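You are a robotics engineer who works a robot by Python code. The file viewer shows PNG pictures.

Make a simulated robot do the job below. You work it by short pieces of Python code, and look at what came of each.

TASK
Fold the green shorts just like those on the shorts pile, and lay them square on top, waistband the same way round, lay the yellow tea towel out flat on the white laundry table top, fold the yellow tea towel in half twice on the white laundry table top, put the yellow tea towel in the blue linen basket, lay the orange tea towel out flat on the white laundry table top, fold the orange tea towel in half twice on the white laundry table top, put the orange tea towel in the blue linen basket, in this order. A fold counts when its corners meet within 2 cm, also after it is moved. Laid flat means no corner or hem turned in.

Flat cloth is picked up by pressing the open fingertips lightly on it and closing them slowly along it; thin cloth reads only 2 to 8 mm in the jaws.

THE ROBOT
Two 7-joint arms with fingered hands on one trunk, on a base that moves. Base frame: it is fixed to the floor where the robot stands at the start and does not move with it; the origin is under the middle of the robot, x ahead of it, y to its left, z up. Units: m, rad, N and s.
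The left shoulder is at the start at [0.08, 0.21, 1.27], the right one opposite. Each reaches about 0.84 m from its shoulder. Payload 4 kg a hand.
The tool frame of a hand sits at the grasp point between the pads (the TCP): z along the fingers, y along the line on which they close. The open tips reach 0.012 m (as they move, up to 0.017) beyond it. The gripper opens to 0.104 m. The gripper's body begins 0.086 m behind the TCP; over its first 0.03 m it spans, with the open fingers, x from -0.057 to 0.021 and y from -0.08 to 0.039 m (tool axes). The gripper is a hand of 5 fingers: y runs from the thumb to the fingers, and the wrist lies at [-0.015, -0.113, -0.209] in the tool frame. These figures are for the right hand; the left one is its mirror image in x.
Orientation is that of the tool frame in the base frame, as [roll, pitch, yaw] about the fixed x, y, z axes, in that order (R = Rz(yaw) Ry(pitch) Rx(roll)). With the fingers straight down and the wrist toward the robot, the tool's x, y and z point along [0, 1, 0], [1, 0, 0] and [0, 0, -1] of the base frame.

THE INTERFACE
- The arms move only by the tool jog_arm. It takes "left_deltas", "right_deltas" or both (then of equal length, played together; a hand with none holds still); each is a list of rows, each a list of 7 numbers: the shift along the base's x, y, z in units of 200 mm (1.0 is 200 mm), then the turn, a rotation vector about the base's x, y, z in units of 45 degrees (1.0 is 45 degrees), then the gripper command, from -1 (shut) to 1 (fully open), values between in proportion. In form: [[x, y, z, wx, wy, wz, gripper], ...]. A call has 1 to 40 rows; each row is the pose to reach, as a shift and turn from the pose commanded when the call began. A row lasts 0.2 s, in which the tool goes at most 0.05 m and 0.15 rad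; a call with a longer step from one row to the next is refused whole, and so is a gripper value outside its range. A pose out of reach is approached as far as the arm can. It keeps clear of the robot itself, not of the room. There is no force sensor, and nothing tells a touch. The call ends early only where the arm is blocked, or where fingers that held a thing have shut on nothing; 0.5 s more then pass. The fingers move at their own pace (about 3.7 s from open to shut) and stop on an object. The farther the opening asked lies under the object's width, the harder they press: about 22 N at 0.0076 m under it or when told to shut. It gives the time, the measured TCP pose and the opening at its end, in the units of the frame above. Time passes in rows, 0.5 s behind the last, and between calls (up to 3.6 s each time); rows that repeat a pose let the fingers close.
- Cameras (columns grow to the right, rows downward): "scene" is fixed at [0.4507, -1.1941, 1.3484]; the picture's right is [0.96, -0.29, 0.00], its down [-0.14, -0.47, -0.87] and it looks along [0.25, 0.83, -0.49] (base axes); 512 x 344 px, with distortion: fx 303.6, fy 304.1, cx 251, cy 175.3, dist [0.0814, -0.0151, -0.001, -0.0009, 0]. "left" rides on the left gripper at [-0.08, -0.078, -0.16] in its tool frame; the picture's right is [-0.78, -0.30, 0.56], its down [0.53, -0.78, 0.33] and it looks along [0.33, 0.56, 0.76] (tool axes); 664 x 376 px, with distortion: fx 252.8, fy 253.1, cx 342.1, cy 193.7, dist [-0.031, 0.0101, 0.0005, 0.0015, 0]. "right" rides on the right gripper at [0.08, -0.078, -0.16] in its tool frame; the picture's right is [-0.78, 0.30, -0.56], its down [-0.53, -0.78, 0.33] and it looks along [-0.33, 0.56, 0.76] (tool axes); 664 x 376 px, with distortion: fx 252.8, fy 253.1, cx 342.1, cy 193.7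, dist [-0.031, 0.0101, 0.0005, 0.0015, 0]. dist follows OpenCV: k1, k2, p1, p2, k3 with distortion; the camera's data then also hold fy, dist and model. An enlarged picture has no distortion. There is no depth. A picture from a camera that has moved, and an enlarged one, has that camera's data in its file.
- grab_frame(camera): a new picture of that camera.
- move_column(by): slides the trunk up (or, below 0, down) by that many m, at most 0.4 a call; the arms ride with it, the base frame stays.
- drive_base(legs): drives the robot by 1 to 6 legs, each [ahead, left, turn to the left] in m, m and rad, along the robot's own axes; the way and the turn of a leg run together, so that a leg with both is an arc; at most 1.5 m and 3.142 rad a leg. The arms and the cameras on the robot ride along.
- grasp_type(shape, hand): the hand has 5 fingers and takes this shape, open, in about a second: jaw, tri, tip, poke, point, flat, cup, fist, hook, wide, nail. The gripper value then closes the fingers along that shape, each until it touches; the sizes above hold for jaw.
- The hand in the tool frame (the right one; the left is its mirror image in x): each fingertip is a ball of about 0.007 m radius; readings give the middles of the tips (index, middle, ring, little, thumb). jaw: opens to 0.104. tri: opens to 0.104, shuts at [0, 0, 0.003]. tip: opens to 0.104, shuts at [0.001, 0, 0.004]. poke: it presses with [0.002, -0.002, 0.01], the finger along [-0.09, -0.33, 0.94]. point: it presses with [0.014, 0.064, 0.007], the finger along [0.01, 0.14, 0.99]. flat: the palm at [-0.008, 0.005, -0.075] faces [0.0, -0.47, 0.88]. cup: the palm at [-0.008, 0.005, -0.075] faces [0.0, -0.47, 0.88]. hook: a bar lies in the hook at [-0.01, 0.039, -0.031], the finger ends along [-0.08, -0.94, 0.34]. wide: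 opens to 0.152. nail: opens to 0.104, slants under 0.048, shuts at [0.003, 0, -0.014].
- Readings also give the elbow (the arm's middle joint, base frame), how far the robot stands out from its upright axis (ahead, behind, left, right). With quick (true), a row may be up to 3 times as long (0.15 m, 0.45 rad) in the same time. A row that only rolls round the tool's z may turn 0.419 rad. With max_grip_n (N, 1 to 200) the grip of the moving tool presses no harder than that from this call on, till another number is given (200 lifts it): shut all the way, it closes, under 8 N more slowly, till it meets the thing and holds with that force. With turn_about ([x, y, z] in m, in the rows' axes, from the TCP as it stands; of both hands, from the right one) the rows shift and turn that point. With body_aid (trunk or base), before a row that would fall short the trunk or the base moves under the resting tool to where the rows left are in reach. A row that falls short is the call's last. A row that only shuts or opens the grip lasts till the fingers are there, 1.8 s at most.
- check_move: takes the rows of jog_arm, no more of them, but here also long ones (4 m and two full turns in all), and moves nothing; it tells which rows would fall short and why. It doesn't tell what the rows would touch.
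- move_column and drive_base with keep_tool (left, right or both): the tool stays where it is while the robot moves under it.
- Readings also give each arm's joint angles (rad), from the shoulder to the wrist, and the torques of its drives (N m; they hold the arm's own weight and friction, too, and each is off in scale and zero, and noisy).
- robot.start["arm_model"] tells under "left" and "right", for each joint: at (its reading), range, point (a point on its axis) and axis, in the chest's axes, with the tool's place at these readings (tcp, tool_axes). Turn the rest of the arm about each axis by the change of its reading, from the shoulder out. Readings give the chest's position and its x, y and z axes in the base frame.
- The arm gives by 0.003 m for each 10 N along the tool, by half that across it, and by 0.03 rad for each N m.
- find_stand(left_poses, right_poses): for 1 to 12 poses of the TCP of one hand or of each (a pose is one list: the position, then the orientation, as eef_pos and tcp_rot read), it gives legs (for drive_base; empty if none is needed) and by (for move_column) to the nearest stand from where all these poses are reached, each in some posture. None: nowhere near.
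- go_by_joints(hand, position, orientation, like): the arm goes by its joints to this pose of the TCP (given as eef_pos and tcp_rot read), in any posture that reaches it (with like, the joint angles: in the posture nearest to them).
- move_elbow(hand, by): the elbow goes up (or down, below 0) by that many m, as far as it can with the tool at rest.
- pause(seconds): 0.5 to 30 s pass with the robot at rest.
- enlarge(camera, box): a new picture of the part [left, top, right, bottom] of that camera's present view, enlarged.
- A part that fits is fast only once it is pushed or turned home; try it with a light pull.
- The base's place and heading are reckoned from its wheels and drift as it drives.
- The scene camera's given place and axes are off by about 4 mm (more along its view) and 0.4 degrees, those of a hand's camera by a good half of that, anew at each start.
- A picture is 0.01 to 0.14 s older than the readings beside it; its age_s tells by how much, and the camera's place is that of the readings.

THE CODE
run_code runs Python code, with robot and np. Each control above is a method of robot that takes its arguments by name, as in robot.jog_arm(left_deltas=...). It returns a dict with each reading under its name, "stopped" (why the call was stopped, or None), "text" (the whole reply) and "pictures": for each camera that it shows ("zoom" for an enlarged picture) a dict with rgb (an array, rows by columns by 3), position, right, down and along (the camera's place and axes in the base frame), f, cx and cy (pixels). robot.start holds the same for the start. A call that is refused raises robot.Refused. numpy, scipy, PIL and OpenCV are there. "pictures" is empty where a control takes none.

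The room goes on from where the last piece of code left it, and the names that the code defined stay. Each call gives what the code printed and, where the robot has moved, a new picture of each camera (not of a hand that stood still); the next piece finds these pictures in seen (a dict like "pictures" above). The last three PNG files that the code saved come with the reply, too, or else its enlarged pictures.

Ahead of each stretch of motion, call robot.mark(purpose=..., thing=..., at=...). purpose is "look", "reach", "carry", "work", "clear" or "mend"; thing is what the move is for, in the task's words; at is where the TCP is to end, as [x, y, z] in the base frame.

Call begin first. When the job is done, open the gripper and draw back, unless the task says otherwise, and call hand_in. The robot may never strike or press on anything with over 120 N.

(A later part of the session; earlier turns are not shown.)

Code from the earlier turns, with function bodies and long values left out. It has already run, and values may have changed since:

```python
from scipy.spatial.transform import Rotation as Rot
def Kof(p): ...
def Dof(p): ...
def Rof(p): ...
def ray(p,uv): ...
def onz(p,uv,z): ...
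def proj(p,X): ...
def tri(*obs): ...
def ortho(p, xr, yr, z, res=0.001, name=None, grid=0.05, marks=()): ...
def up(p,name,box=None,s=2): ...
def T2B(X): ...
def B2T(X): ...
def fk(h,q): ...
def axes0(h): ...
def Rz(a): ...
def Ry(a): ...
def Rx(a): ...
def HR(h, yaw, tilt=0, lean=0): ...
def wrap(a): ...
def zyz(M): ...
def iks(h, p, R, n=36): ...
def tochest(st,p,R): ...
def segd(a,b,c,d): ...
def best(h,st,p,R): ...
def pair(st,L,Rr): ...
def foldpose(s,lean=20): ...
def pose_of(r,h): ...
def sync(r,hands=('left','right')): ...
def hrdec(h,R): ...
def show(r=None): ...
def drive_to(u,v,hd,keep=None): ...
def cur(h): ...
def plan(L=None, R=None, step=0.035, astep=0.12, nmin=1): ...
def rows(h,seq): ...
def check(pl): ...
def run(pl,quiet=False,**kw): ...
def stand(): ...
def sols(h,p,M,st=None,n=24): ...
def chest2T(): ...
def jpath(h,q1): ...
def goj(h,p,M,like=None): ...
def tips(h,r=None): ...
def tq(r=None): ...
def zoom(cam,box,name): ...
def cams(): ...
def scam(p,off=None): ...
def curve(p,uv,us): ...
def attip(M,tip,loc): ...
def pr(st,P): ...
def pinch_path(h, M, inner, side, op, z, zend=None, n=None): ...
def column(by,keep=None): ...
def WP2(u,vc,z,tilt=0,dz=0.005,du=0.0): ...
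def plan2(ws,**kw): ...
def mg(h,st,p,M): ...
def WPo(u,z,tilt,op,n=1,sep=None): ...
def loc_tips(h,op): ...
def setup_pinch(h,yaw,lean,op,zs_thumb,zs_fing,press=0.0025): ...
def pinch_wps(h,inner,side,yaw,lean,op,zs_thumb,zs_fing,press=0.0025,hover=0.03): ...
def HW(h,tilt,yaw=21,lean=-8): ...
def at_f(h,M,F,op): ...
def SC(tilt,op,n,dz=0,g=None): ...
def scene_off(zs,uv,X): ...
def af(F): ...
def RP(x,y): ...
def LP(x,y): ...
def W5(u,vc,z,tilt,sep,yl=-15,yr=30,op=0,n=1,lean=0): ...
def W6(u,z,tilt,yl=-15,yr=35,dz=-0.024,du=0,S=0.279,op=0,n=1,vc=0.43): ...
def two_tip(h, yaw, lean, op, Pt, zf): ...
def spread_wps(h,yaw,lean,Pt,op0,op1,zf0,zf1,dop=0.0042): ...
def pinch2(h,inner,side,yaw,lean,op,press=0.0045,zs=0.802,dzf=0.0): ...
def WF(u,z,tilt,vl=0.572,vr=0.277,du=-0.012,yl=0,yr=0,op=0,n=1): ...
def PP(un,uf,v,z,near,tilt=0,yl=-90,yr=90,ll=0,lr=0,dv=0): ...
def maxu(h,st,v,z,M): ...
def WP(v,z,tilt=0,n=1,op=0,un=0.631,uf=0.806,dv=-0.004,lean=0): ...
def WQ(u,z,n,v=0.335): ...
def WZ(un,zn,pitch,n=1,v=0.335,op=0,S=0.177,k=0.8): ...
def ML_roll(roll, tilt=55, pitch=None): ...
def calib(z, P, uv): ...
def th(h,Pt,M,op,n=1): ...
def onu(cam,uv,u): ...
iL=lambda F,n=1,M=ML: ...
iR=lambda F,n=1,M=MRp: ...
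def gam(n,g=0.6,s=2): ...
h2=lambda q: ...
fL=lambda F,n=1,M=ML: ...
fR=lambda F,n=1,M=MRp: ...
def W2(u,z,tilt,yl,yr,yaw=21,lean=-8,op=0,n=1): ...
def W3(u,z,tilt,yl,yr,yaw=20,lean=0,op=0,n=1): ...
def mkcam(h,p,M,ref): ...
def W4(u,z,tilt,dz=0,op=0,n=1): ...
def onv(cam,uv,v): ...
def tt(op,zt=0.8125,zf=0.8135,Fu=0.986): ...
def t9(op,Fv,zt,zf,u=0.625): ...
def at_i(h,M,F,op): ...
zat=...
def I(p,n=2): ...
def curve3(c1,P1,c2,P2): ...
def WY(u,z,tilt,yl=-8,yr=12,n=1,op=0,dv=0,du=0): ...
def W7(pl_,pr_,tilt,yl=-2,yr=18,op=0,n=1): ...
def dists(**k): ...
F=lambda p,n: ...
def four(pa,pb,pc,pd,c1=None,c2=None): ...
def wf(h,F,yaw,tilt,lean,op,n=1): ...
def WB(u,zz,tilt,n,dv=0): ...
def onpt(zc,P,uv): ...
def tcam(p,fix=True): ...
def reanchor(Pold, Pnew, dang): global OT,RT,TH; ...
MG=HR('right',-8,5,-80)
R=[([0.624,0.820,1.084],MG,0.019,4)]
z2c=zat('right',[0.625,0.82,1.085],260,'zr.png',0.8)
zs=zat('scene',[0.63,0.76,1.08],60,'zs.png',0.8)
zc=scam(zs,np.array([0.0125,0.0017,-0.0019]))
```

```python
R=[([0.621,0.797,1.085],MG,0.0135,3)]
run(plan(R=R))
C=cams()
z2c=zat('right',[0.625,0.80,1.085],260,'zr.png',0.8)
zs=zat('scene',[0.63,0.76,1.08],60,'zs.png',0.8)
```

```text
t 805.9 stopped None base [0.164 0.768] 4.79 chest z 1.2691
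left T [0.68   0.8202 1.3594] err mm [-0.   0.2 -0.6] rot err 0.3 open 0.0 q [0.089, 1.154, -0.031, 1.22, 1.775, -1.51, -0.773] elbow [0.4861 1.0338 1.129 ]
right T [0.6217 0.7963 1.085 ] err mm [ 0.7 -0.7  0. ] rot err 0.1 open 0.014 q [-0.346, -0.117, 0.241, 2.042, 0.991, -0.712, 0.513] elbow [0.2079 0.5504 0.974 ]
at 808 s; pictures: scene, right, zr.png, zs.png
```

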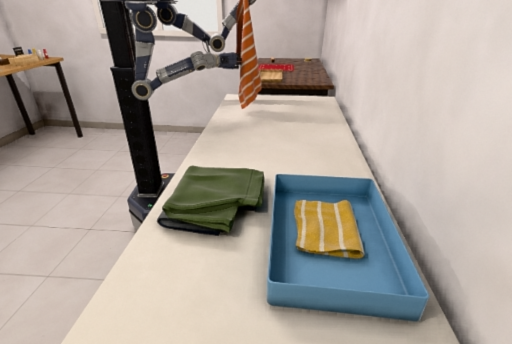

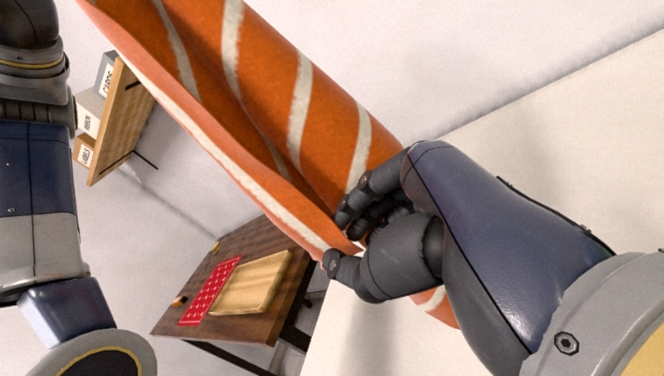

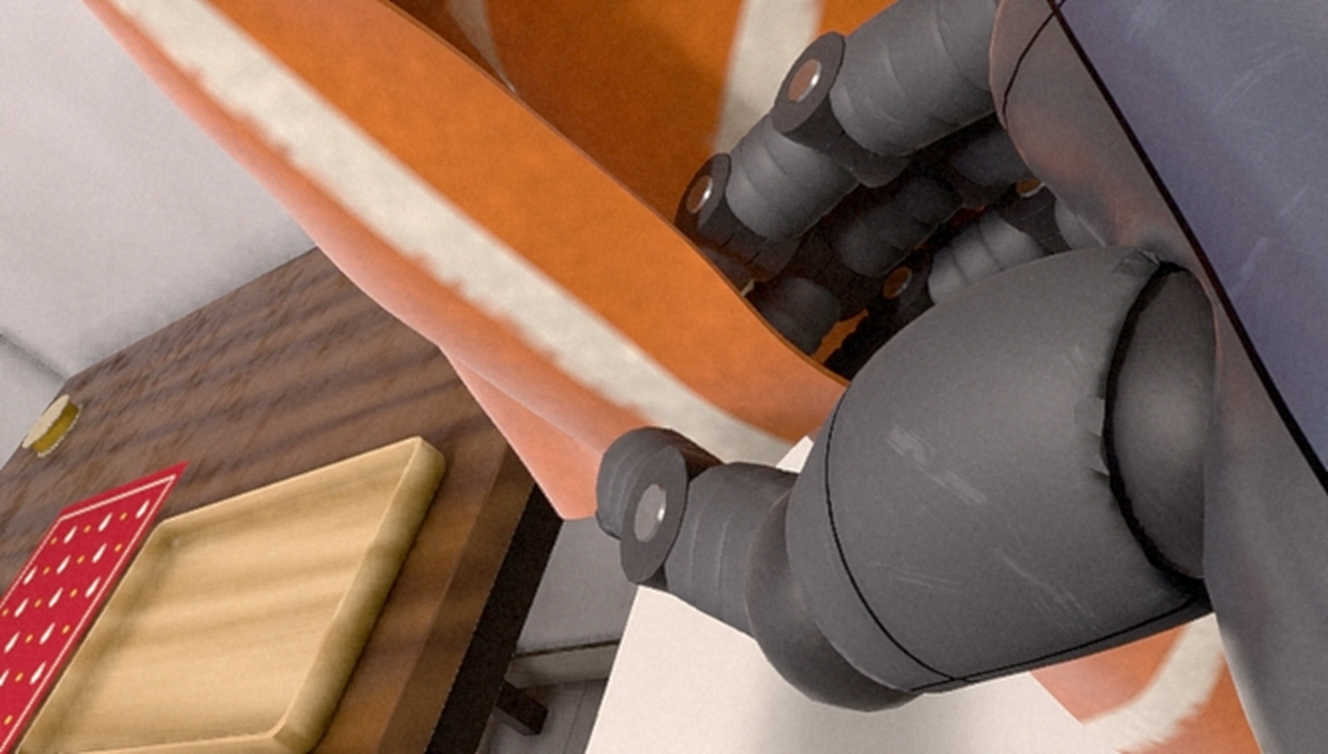

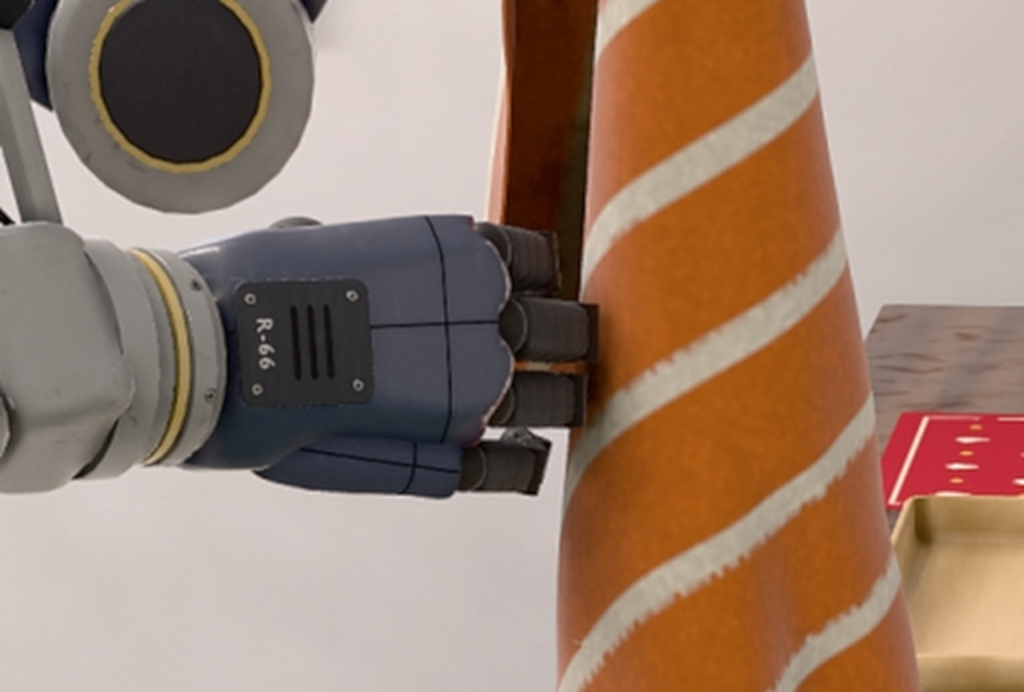

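```python
run(plan(R=[([0.621,0.798,1.085],MG,0.0,4)]),max_grip_n=20)
from scipy.spatial.transform import Slerp
pL0,ML0,_=cur('left'); pR0,MR0,_=cur('right')
pL1,pR1=np.array([0.675,0.951,1.30]),np.array([0.70,0.671,1.30])
ML1,MR1=HR('left',-15,58,0),HR('right',22,58,0)
sl=Slerp([0,1],Rot.from_matrix([ML0,ML1])); sr=Slerp([0,1],Rot.from_matrix([MR0,MR1]))
L=[];R=[]
for s in np.linspace(0,1,15)[1:]:
    m=(pL0+pR0)/2*(1-s)+(pL1+pR1)/2*s+np.array([0,0,0.02*np.sin(np.pi*s)]); d=(pL0-pR0)*(1-s)+(pL1-pR1)*s; d=d/np.linalg.norm(d)*(0.281-0.015*np.sin(np.pi*s))
    L.append((m+d/2,sl(s).as_matrix(),0)); R.append((m-d/2,sr(s).as_matrix(),0))
pl=plan(L=L,R=R,step=0.045,astep=0.14); r=check(pl)
if 'every row' in r['text']:
    robot.mark(purpose='work',thing='orange tea towel',at=T2B(pR1).tolist())
    run(pl)
    C=cams()
    zs=zat('scene',[0.69,0.81,1.08],200,'zs.png',0.8)
```

```text
t 809.5 stopped None base [0.164 0.768] 4.79 chest z 1.2691
left T [0.68   0.8201 1.3595] err mm [ 0.   0.1 -0.5] rot err 0.3 open 0.0 q [0.089, 1.154, -0.031, 1.22, 1.775, -1.51, -0.773] elbow [0.4861 1.0338 1.129 ]
right T [0.6216 0.7966 1.0851] err mm [ 0.6 -1.4  0.1] rot err 0.1 open 0.0041 q [-0.347, -0.117, 0.241, 2.042, 0.991, -0.712, 0.513] elbow [0.2079 0.5504 0.974 ]
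14 rows: every row is in reach
left fingertips at the last pose, as now bent (base frame): [[0.994, 0.575, 1.298], [1.009, 0.589, 1.299], [1.014, 0.604, 1.299], [1.014, 0.621, 1.308], [0.999, 0.586, 1.296]]
right fingertips at the last pose, as now bent (base frame): [[0.91, 0.323, 1.304], [0.907, 0.307, 1.303], [0.903, 0.29, 1.302], [0.893, 0.276, 1.311], [0.9, 0.319, 1.297]]
t 813.0 stopped None base [0.164 0.768] 4.79 chest z 1.2691
left T [0.6749 0.9494 1.2997] err mm [-0.1 -1.6 -0.3] rot err 0.1 open 0.0 q [0.246, 0.667, -0.175, 2.224, 0.471, -1.201, -0.019] elbow [0.3841 1.0455 1.021 ]
right T [0.7002 0.6698 1.2998] err mm [ 0.2 -1.3 -0.2] rot err 0.2 open 0.0 q [-0.084, 0.674, 0.19, 2.229, 0.389, -1.297, -0.204] elbow [0.428  0.6005 1.022 ]
at 814 s; pictures: scene, right, left, zs.png
```

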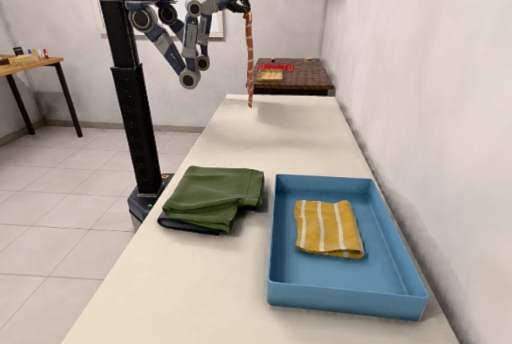

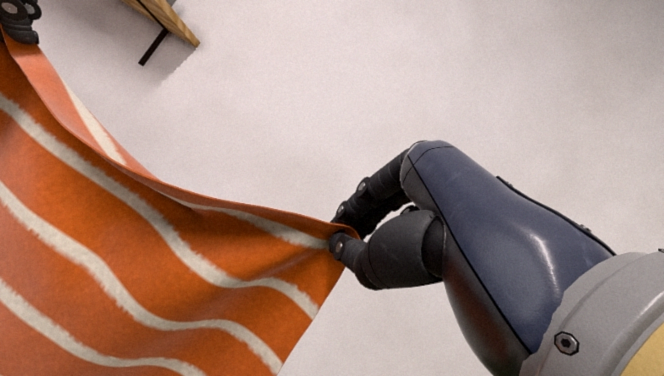

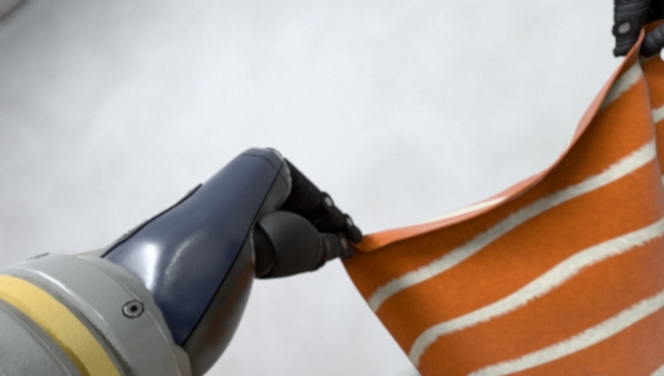

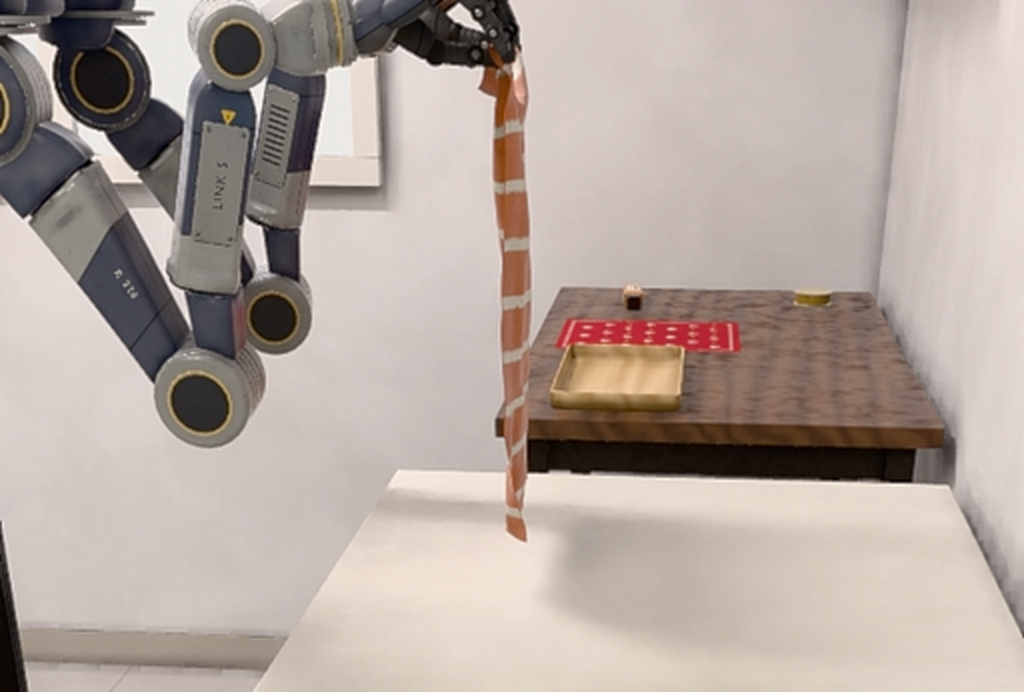

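```python
for st in [(0.30,0.50,0,1.27),(0.34,0.50,0,1.27),(0.30,0.50,0,1.2)]:
    print(st,[(t,mg('left',st,np.array([0.96,0.645,0.82]),HR('left',5,t,-20)),mg('right',st,np.array([0.96,0.355,0.82]),HR('right',-5,t,-8))) for t in (0,-10,-20,-30)])
st=(0.0,0.5,0,1.27)
for u,zz,t in ((0.48,1.29,60),(0.47,1.15,50),(0.47,1.0,35),(0.55,0.92,20),(0.66,0.88,10)):
    print(u,zz,mg('left',st,np.array([u,0.645,zz]),HR('left',-10,t,-10)),mg('right',st,np.array([u,0.355,zz]),HR('right',10,t,-5)))
```

```text
(0.3, 0.5, 0, 1.27) [(0, 0.27, 0.29), (-10, 0.41, 0.39), (-20, 0.34, 0.3), (-30, None, None)]
(0.34, 0.5, 0, 1.27) [(0, 0.32, 0.3), (-10, 0.43, 0.45), (-20, 0.52, 0.53), (-30, 0.37, 0.31)]
(0.3, 0.5, 0, 1.2) [(0, 0.4, 0.43), (-10, 0.55, 0.51), (-20, 0.52, 0.54), (-30, 0.14, None)]
0.48 1.29 0.18 0.16
0.47 1.15 0.21 0.13
0.47 1.0 0.13 0.04
0.55 0.92 0.26 0.22
0.66 0.88 0.29 0.26
at 814 s; pictures: none, as the robot has not moved
```

```python
robot.mark(purpose='carry',thing='orange tea towel',at=T2B([0.48,0.5,1.3]).tolist())
drive_to(-0.045,0.50,0)
C=cams()
print(cur('left')[0],cur('right')[0])
zs=zat('scene',[0.5,0.5,1.03],230,'zs.png',0.8)
```

```text
t 816.5 stopped None base [-0.0462  0.5005] 0.21 chest z 1.2691
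left T [0.4789 0.6445 1.298 ] err mm [0. 0. 0.] rot err 0.0 open 0.0 q [0.248, 0.667, -0.175, 2.22, 0.471, -1.201, -0.021] elbow [0.1937 0.7595 1.021 ]
right T [0.4821 0.3634 1.2991] err mm [0. 0. 0.] rot err 0.0 open 0.0 q [-0.086, 0.668, 0.19, 2.227, 0.391, -1.286, -0.208] elbow [0.2013 0.3122 1.022 ]
[0.4789 0.6445 1.298 ] [0.4821 0.3634 1.2991]
at 817 s; pictures: scene, right, left, zs.png
```

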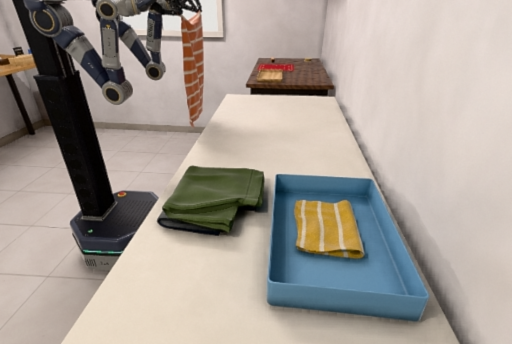

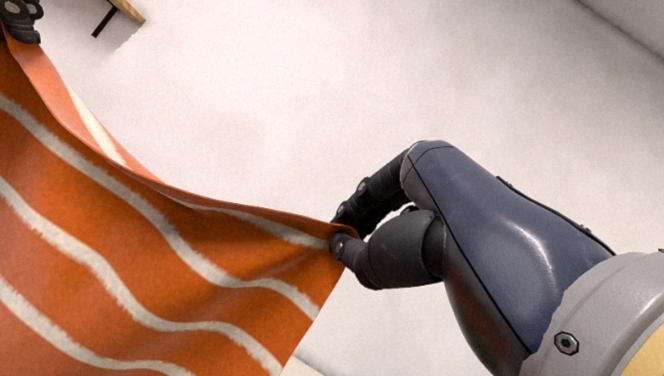

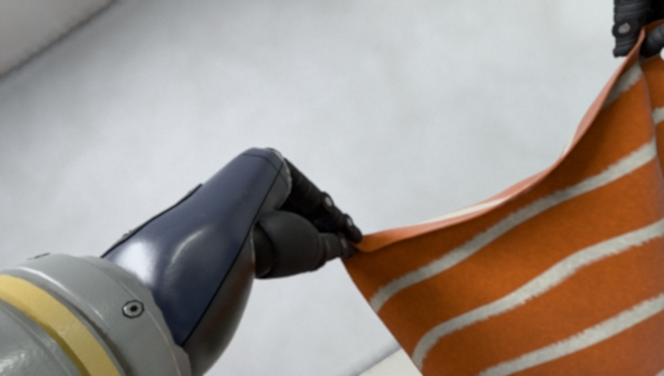

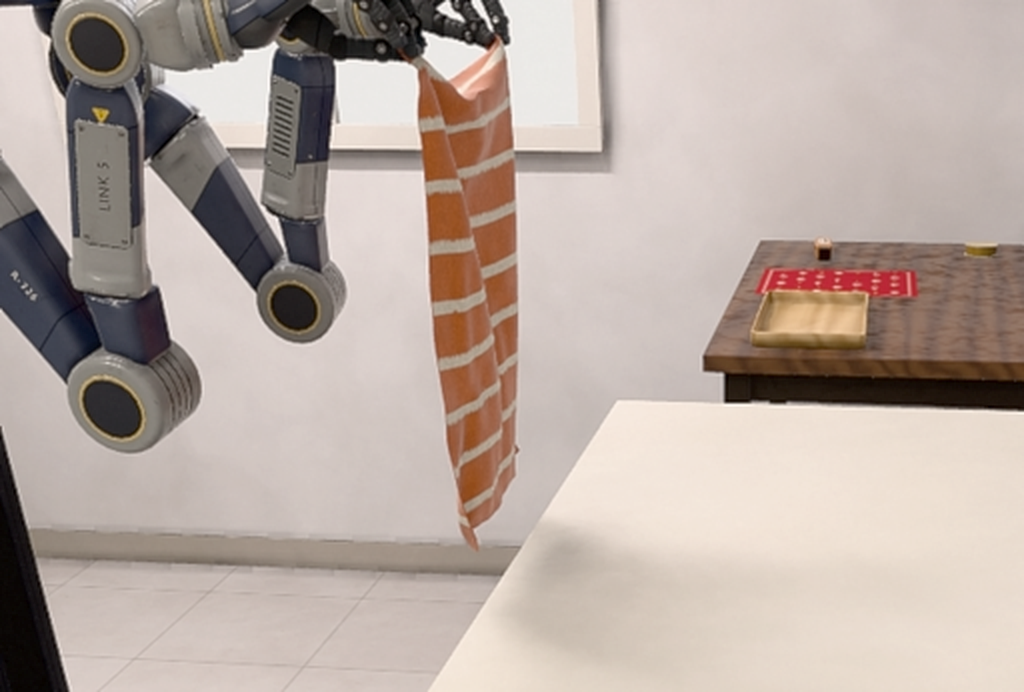

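```python
vc=0.503
def WO(u,zz,t,w,yl,yr,ll,lr,n=1): return (([u,vc+w/2,zz],HR('left',yl,t,ll),0,n),([u,vc-w/2,zz],HR('right',yr,t,lr),0,n))
W=[WO(0.445,1.275,59,0.284,-15,17,0,0,3),WO(0.44,1.16,52,0.287,-12,12,-6,-2,4),WO(0.465,1.03,35,0.289,-6,6,-14,-5,5),WO(0.535,0.94,18,0.289,0,0,-18,-8,4),WO(0.615,0.885,2,0.289,3,-3,-20,-8,4)]
L=[w[0] for w in W]; R=[w[1] for w in W]
pl=plan(L=L,R=R); r=check(pl)
if 'every row' in r['text']:
    robot.mark(purpose='work',thing='orange tea towel',at=T2B([0.96,0.5,0.82]).tolist())
    run(pl)
    C=cams()
    zs=zat('scene',[0.55,0.5,0.78],130,'zs.png',0.8)
```

```text
20 rows: every row is in reach
left fingertips at the last pose, as now bent (base frame): [[0.812, 0.322, 0.885], [0.819, 0.339, 0.876], [0.822, 0.354, 0.876], [0.83, 0.37, 0.885], [0.811, 0.333, 0.882]]
right fingertips at the last pose, as now bent (base frame): [[0.701, 0.069, 0.882], [0.692, 0.057, 0.88], [0.68, 0.044, 0.881], [0.673, 0.028, 0.891], [0.69, 0.07, 0.884]]
t 826.3 stopped None base [-0.0465  0.5001] 0.21 chest z 1.2691
left T [0.6131 0.6448 0.8859] err mm [-1.9 -2.7  0.9] rot err 0.2 open 0.0 q [0.129, 0.641, -0.199, 1.068, 0.379, -0.984, 0.141] elbow [0.1912 0.7385 1.017 ]
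right T [0.6132 0.3555 0.8855] err mm [-1.8 -3.   0.5] rot err 0.3 open 0.0 q [-0.138, 0.649, 0.155, 1.098, -0.012, -1.049, 0.086] elbow [0.1945 0.32   1.018 ]
at 827 s; pictures: scene, right, left, zs.png
```

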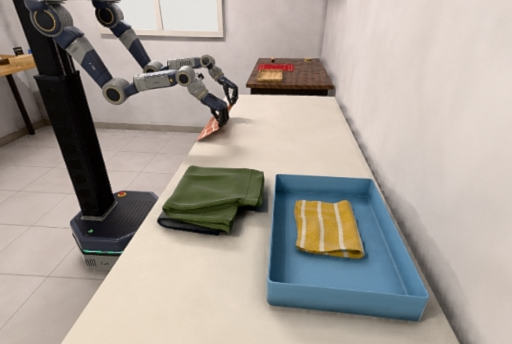

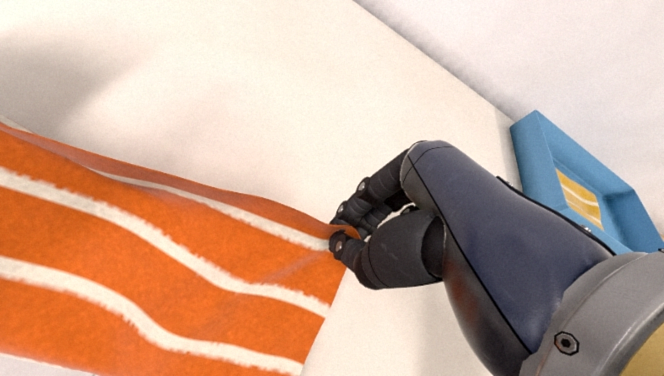

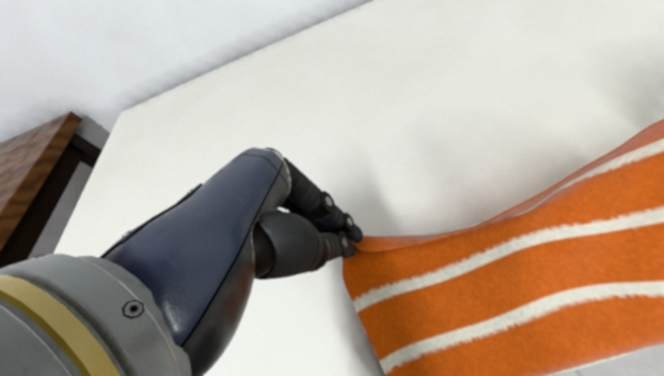

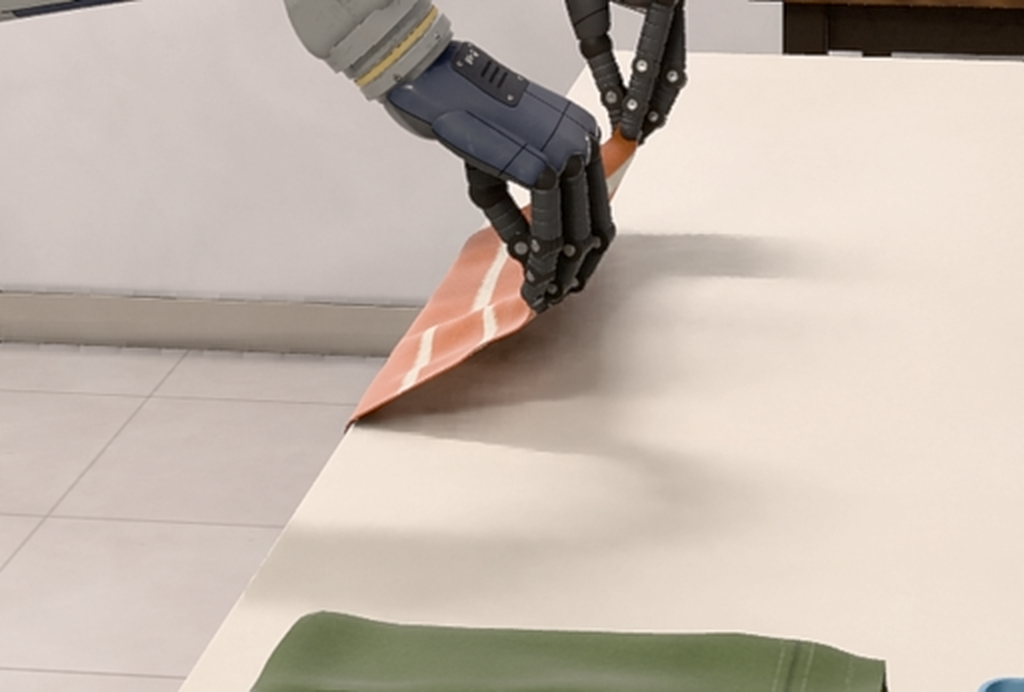

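```python
column(-0.05)
drive_to(0.28,0.50,0.2)
C=cams()
zs=zat('scene',[0.73,0.5,0.82],150,'zs.png',0.8)
```

```text
t 828.7 stopped None base [-0.0465  0.5001] 0.21 chest z 1.219
left T [0.6136 0.6446 0.837 ] err mm [0. 0. 0.] rot err 0.0 open 0.0 q [0.143, 0.646, -0.225, 1.068, 0.387, -0.983, 0.152] elbow [0.1918 0.7421 0.968 ]
right T [0.6138 0.3563 0.8361] err mm [0. 0. 0.] rot err 0.0 open 0.0 q [-0.154, 0.653, 0.18, 1.096, -0.023, -1.049, 0.077] elbow [0.1954 0.3227 0.969 ]
t 831.9 stopped None base [0.2833 0.5019] 0.5 chest z 1.2191
left T [0.9442 0.6475 0.8366] err mm [0. 0. 0.] rot err 0.0 open 0.0 q [0.141, 0.646, -0.225, 1.066, 0.389, -0.983, 0.152] elbow [0.5221 0.7435 0.968 ]
right T [0.945  0.3591 0.8353] err mm [0. 0. 0.] rot err 0.0 open 0.0 q [-0.154, 0.653, 0.18, 1.094, -0.021, -1.047, 0.077] elbow [0.5267 0.3245 0.969 ]
at 832 s; pictures: scene, right, left, zs.png
```

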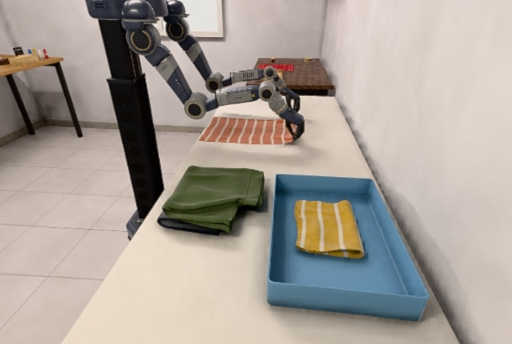

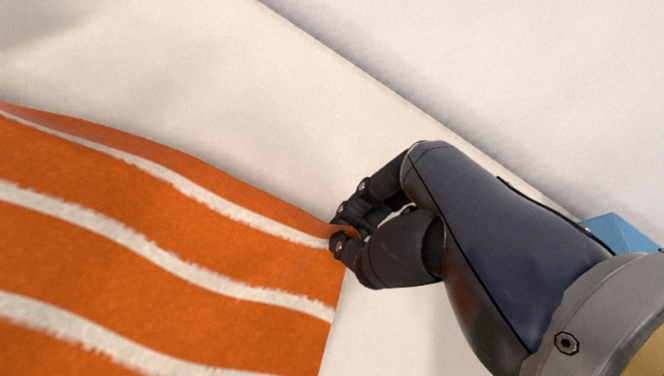

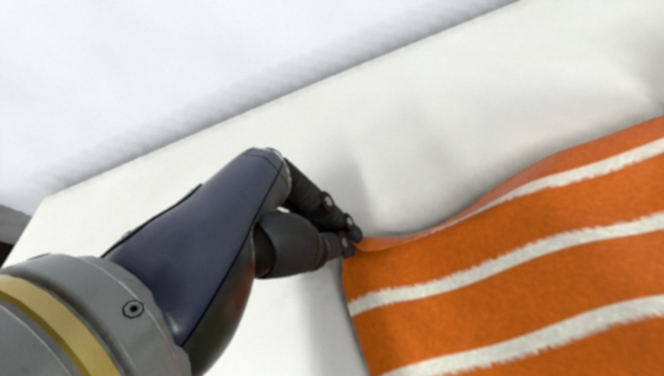

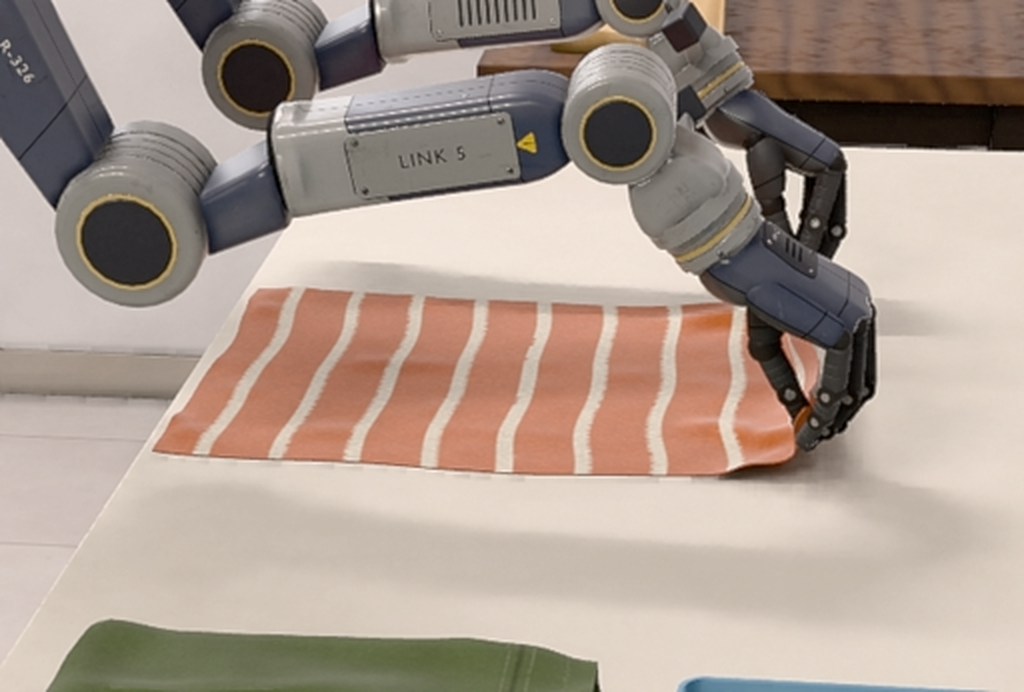

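```python
L=[([0.975,0.649,0.823],HR('left',5,-18,-16),0,4)]; R=[([0.975,0.359,0.821],HR('right',-4,-18,-7),0,4)]
def thp(h,w): return w[0]+w[1]@loc_tips(h,0)[3]
tl,tr=thp('left',L[0]),thp('right',R[0]); print(tl,tr)
L+=[th('left',[tl[0]+0.002,tl[1],0.819],HR('left',5,-6,-10),0.016,4),th('left',[tl[0]+0.010,tl[1],0.8125],HR('left',5,5,-6),0.04,5),th('left',[tl[0]+0.012,tl[1],0.808],HR('left',5,7,-5),0.045,3),th('left',[0.90,0.66,0.92],HR('left',-5,0,-5),0.05,5)]
R+=[th('right',[tr[0]+0.002,tr[1],0.818],HR('right',-4,-6,-5),0.016,4),th('right',[tr[0]+0.010,tr[1],0.8125],HR('right',-4,5,-4),0.04,5),th('right',[tr[0]+0.012,tr[1],0.808],HR('right',-4,7,-4),0.045,3),th('right',[0.90,0.345,0.92],HR('right',5,0,-5),0.05,5)]
for h,Wl in (('left',L),('right',R)): print([round((w[0]+loc_tips(h,w[2])@w[1].T)[:3,2].min(),4) for w in Wl])
pl=plan(L=L,R=R); r=check(pl)
if 'every row' in r['text']:
    run(plan(L=L[:-1],R=R[:-1]),quiet=True)
    robot.mark(purpose='clear',thing='orange tea towel',at=T2B(L[-1][0]).tolist())
    run(plan(L=L[-1:],R=R[-1:]))
    C=cams()
    zs=zat('scene',[0.76,0.5,0.82],150,'zs.png',0.8)
    ortho(C['left'],(0.8,1.06),(0.3,0.72),0.803,0.0005,'o1.png',0.05)
    ortho(C['right'],(0.8,1.06),(0.3,0.72),0.803,0.0005,'o2.png',0.05)
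```

```text
[0.9671 0.6475 0.8227] [0.967  0.3599 0.8206]
[np.float64(0.8139), np.float64(0.8125), np.float64(0.8147), np.float64(0.8129), np.float64(0.9176)]
[np.float64(0.8133), np.float64(0.8124), np.float64(0.8151), np.float64(0.8131), np.float64(0.9176)]
21 rows: every row is in reach
left fingertips at the last pose, as now bent (base frame): [[1.106, 0.201, 0.92], [1.116, 0.213, 0.916], [1.12, 0.233, 0.92], [1.129, 0.245, 0.933], [1.107, 0.212, 0.92]]
right fingertips at the last pose, as now bent (base frame): [[0.987, -0.071, 0.919], [0.978, -0.085, 0.918], [0.969, -0.098, 0.92], [0.964, -0.115, 0.931], [0.976, -0.071, 0.922]]
t 838.0 stopped None base [0.2833 0.5018] 0.5 chest z 1.2191
left T [0.9322 0.6574 0.9231] err mm [-0.2 -0.   0.2] rot err 0.2 open 0.049 q [0.154, 0.792, -0.332, 1.227, 0.269, -1.33, 0.124] elbow [0.5564 0.7526 0.995 ]
right T [0.9314 0.3472 0.9232] err mm [-1.  -0.4  0.3] rot err 0.0 open 0.0478 q [-0.093, 0.761, 0.133, 1.251, 0.049, -1.367, -0.079] elbow [0.5546 0.3164 0.988 ]
at 838 s; pictures: scene, right, left, zs.png, o1.png, o2.png
```

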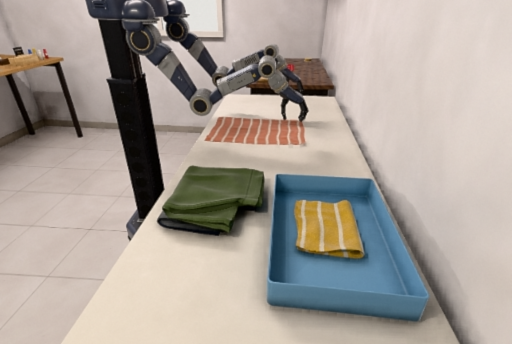

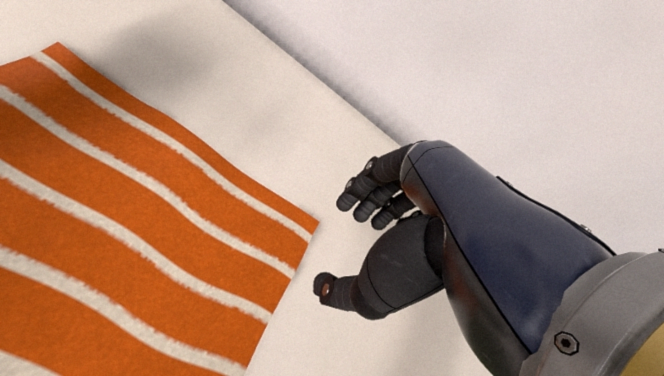

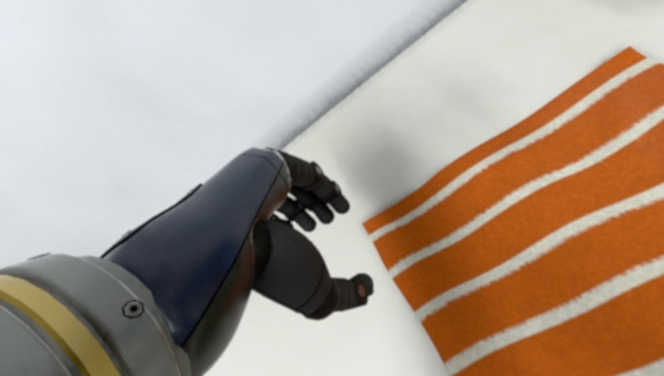

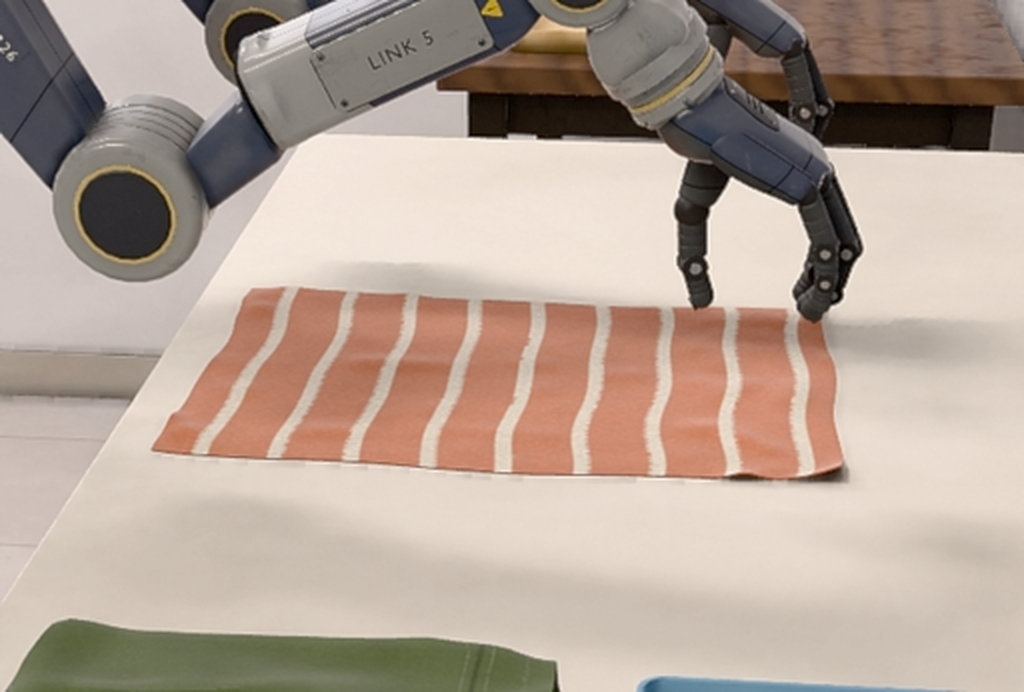

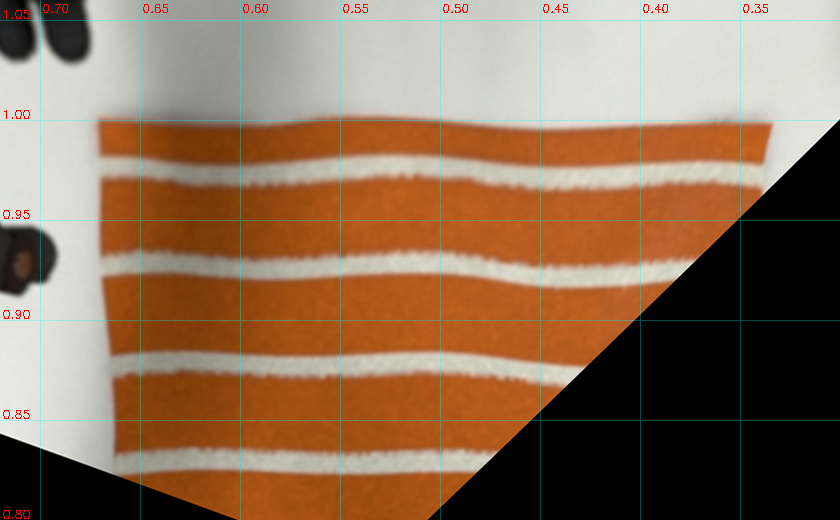

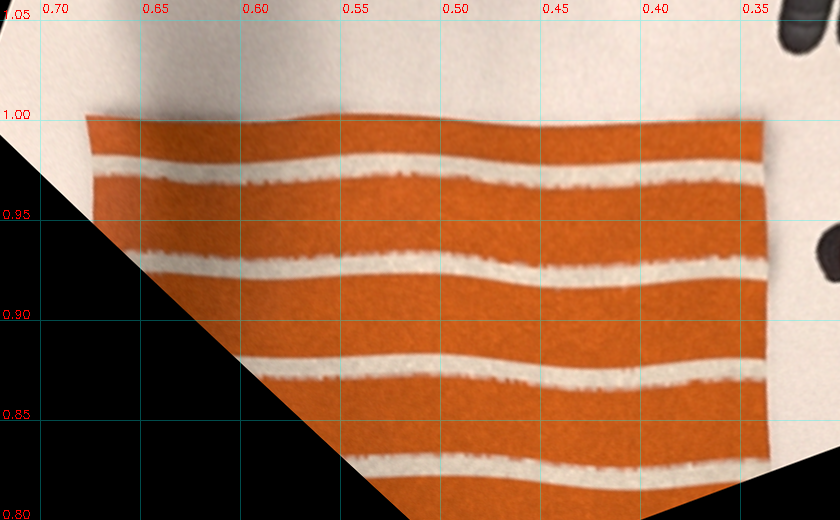

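```python
zs=zat('scene',[0.57,0.48,0.80],50,'zs.png',0.8)
zs2=zat('scene',[0.96,0.48,0.80],50,'zs2.png',0.8)
ortho(C['scene'],(0.47,1.05),(0.28,0.74),0.803,0.0008,'o1.png',0.05)
```

```text
at 838 s; pictures: zs.png, zs2.png, o1.png
```

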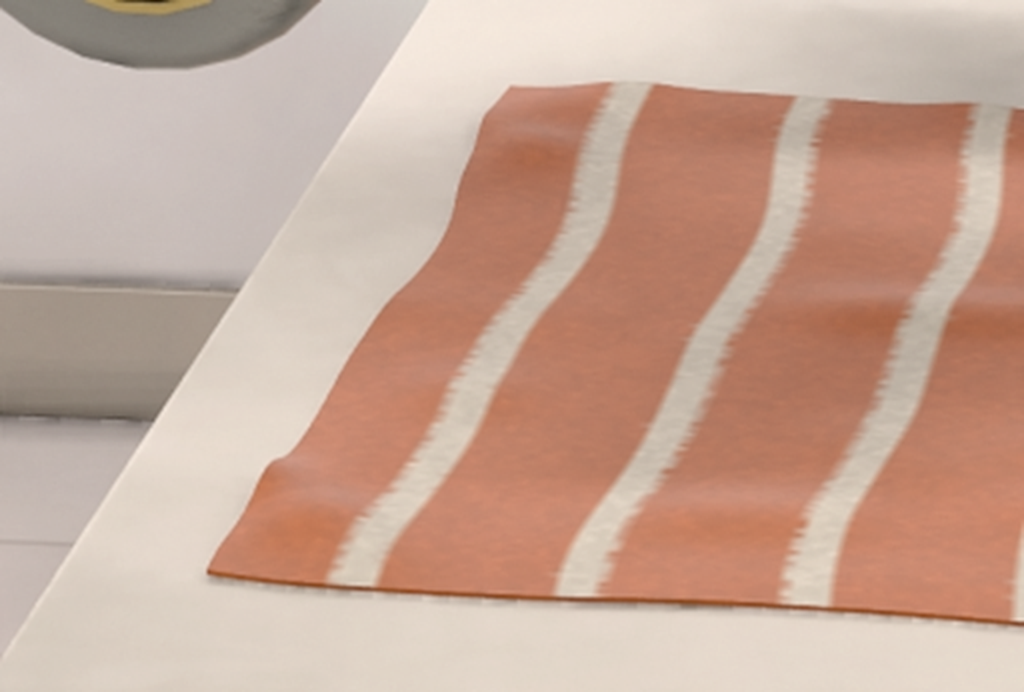

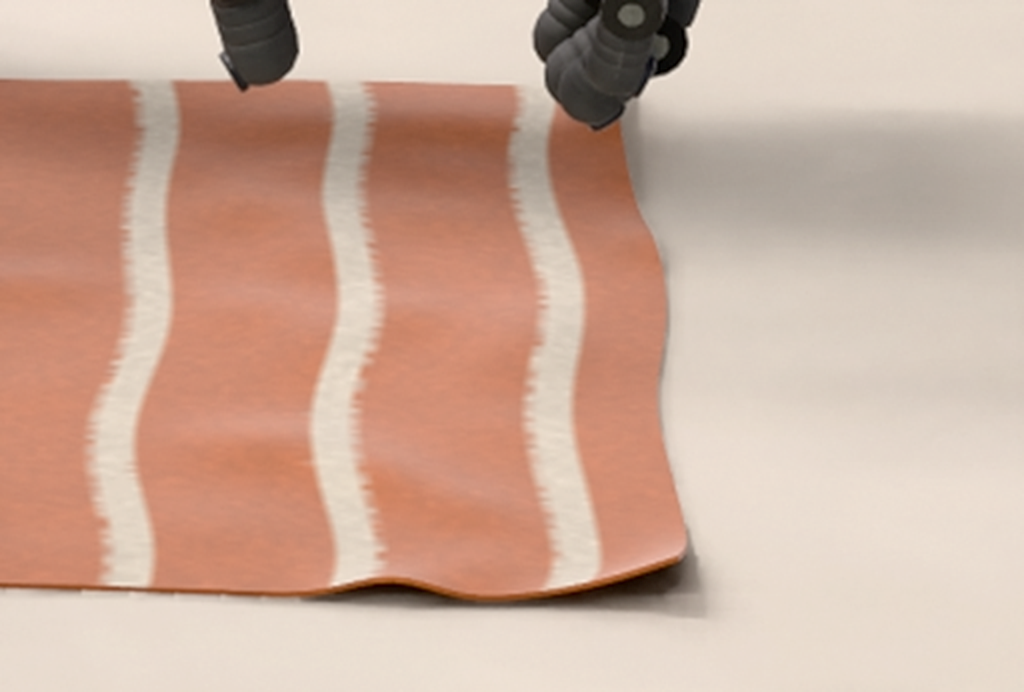

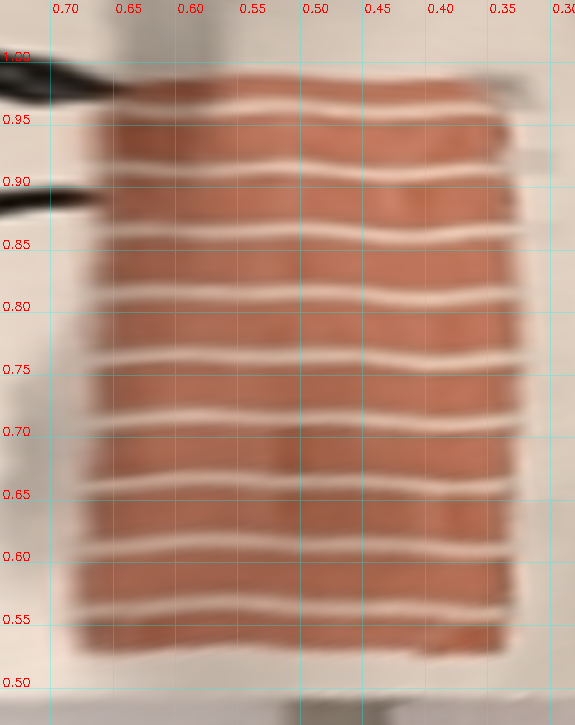

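```python
robot.mark(purpose='reach',thing='orange tea towel',at=T2B([0.555,0.65,0.812]).tolist())
drive_to(0.145,0.505,0)
L=[wf('left',[0.60,0.655,0.885],-8,-4,-4,0.05,7)]
R=[wf('right',[0.60,0.36,0.885],8,-4,-4,0.05,7)]
pl=plan(L=L,R=R); r=check(pl)
if 'every row' in r['text']:
    run(pl)
    C=cams()
    ortho(C['left'],(0.46,1.04),(0.3,0.72),0.803,0.0006,'o1.png',0.05)
    ortho(C['right'],(0.46,1.04),(0.3,0.72),0.803,0.0006,'o2.png',0.05)
```

```text
t 839.9 stopped None base [0.1404 0.5075] -0.3 chest z 1.2191
left T [0.7924 0.6543 0.9232] err mm [0. 0. 0.] rot err 0.0 open 0.049 q [0.154, 0.792, -0.332, 1.229, 0.269, -1.33, 0.126] elbow [0.4186 0.7534 0.995 ]
right T [0.7889 0.3443 0.923 ] err mm [0. 0. 0.] rot err 0.0 open 0.0478 q [-0.093, 0.761, 0.133, 1.25, 0.049, -1.367, -0.079] elbow [0.4114 0.3169 0.988 ]
7 rows: every row is in reach
left fingertips at the last pose, as now bent (base frame): [[0.795, 0.332, 0.887], [0.804, 0.346, 0.885], [0.813, 0.36, 0.888], [0.823, 0.371, 0.899], [0.744, 0.371, 0.892]]
right fingertips at the last pose, as now bent (base frame): [[0.684, 0.093, 0.886], [0.68, 0.076, 0.885], [0.676, 0.06, 0.888], [0.674, 0.044, 0.899], [0.622, 0.105, 0.891]]
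t 842.4 stopped None base [0.1405 0.5076] -0.3 chest z 1.2191
left T [0.5658 0.6493 0.8923] err mm [-1.1 -0.  -0.1] rot err 0.3 open 0.0492 q [0.262, 0.126, -0.384, 2.066, 0.101, -1.599, 0.061] elbow [0.2383 0.7293 0.919 ]
right T [0.5658 0.3651 0.8927] err mm [-1.  -0.6  0.3] rot err 0.3 open 0.0481 q [-0.188, 0.127, 0.093, 2.059, 0.068, -1.611, 0.005] elbow [0.2377 0.3024 0.919 ]
at 842 s; pictures: scene, right, left, o1.png, o2.png
```

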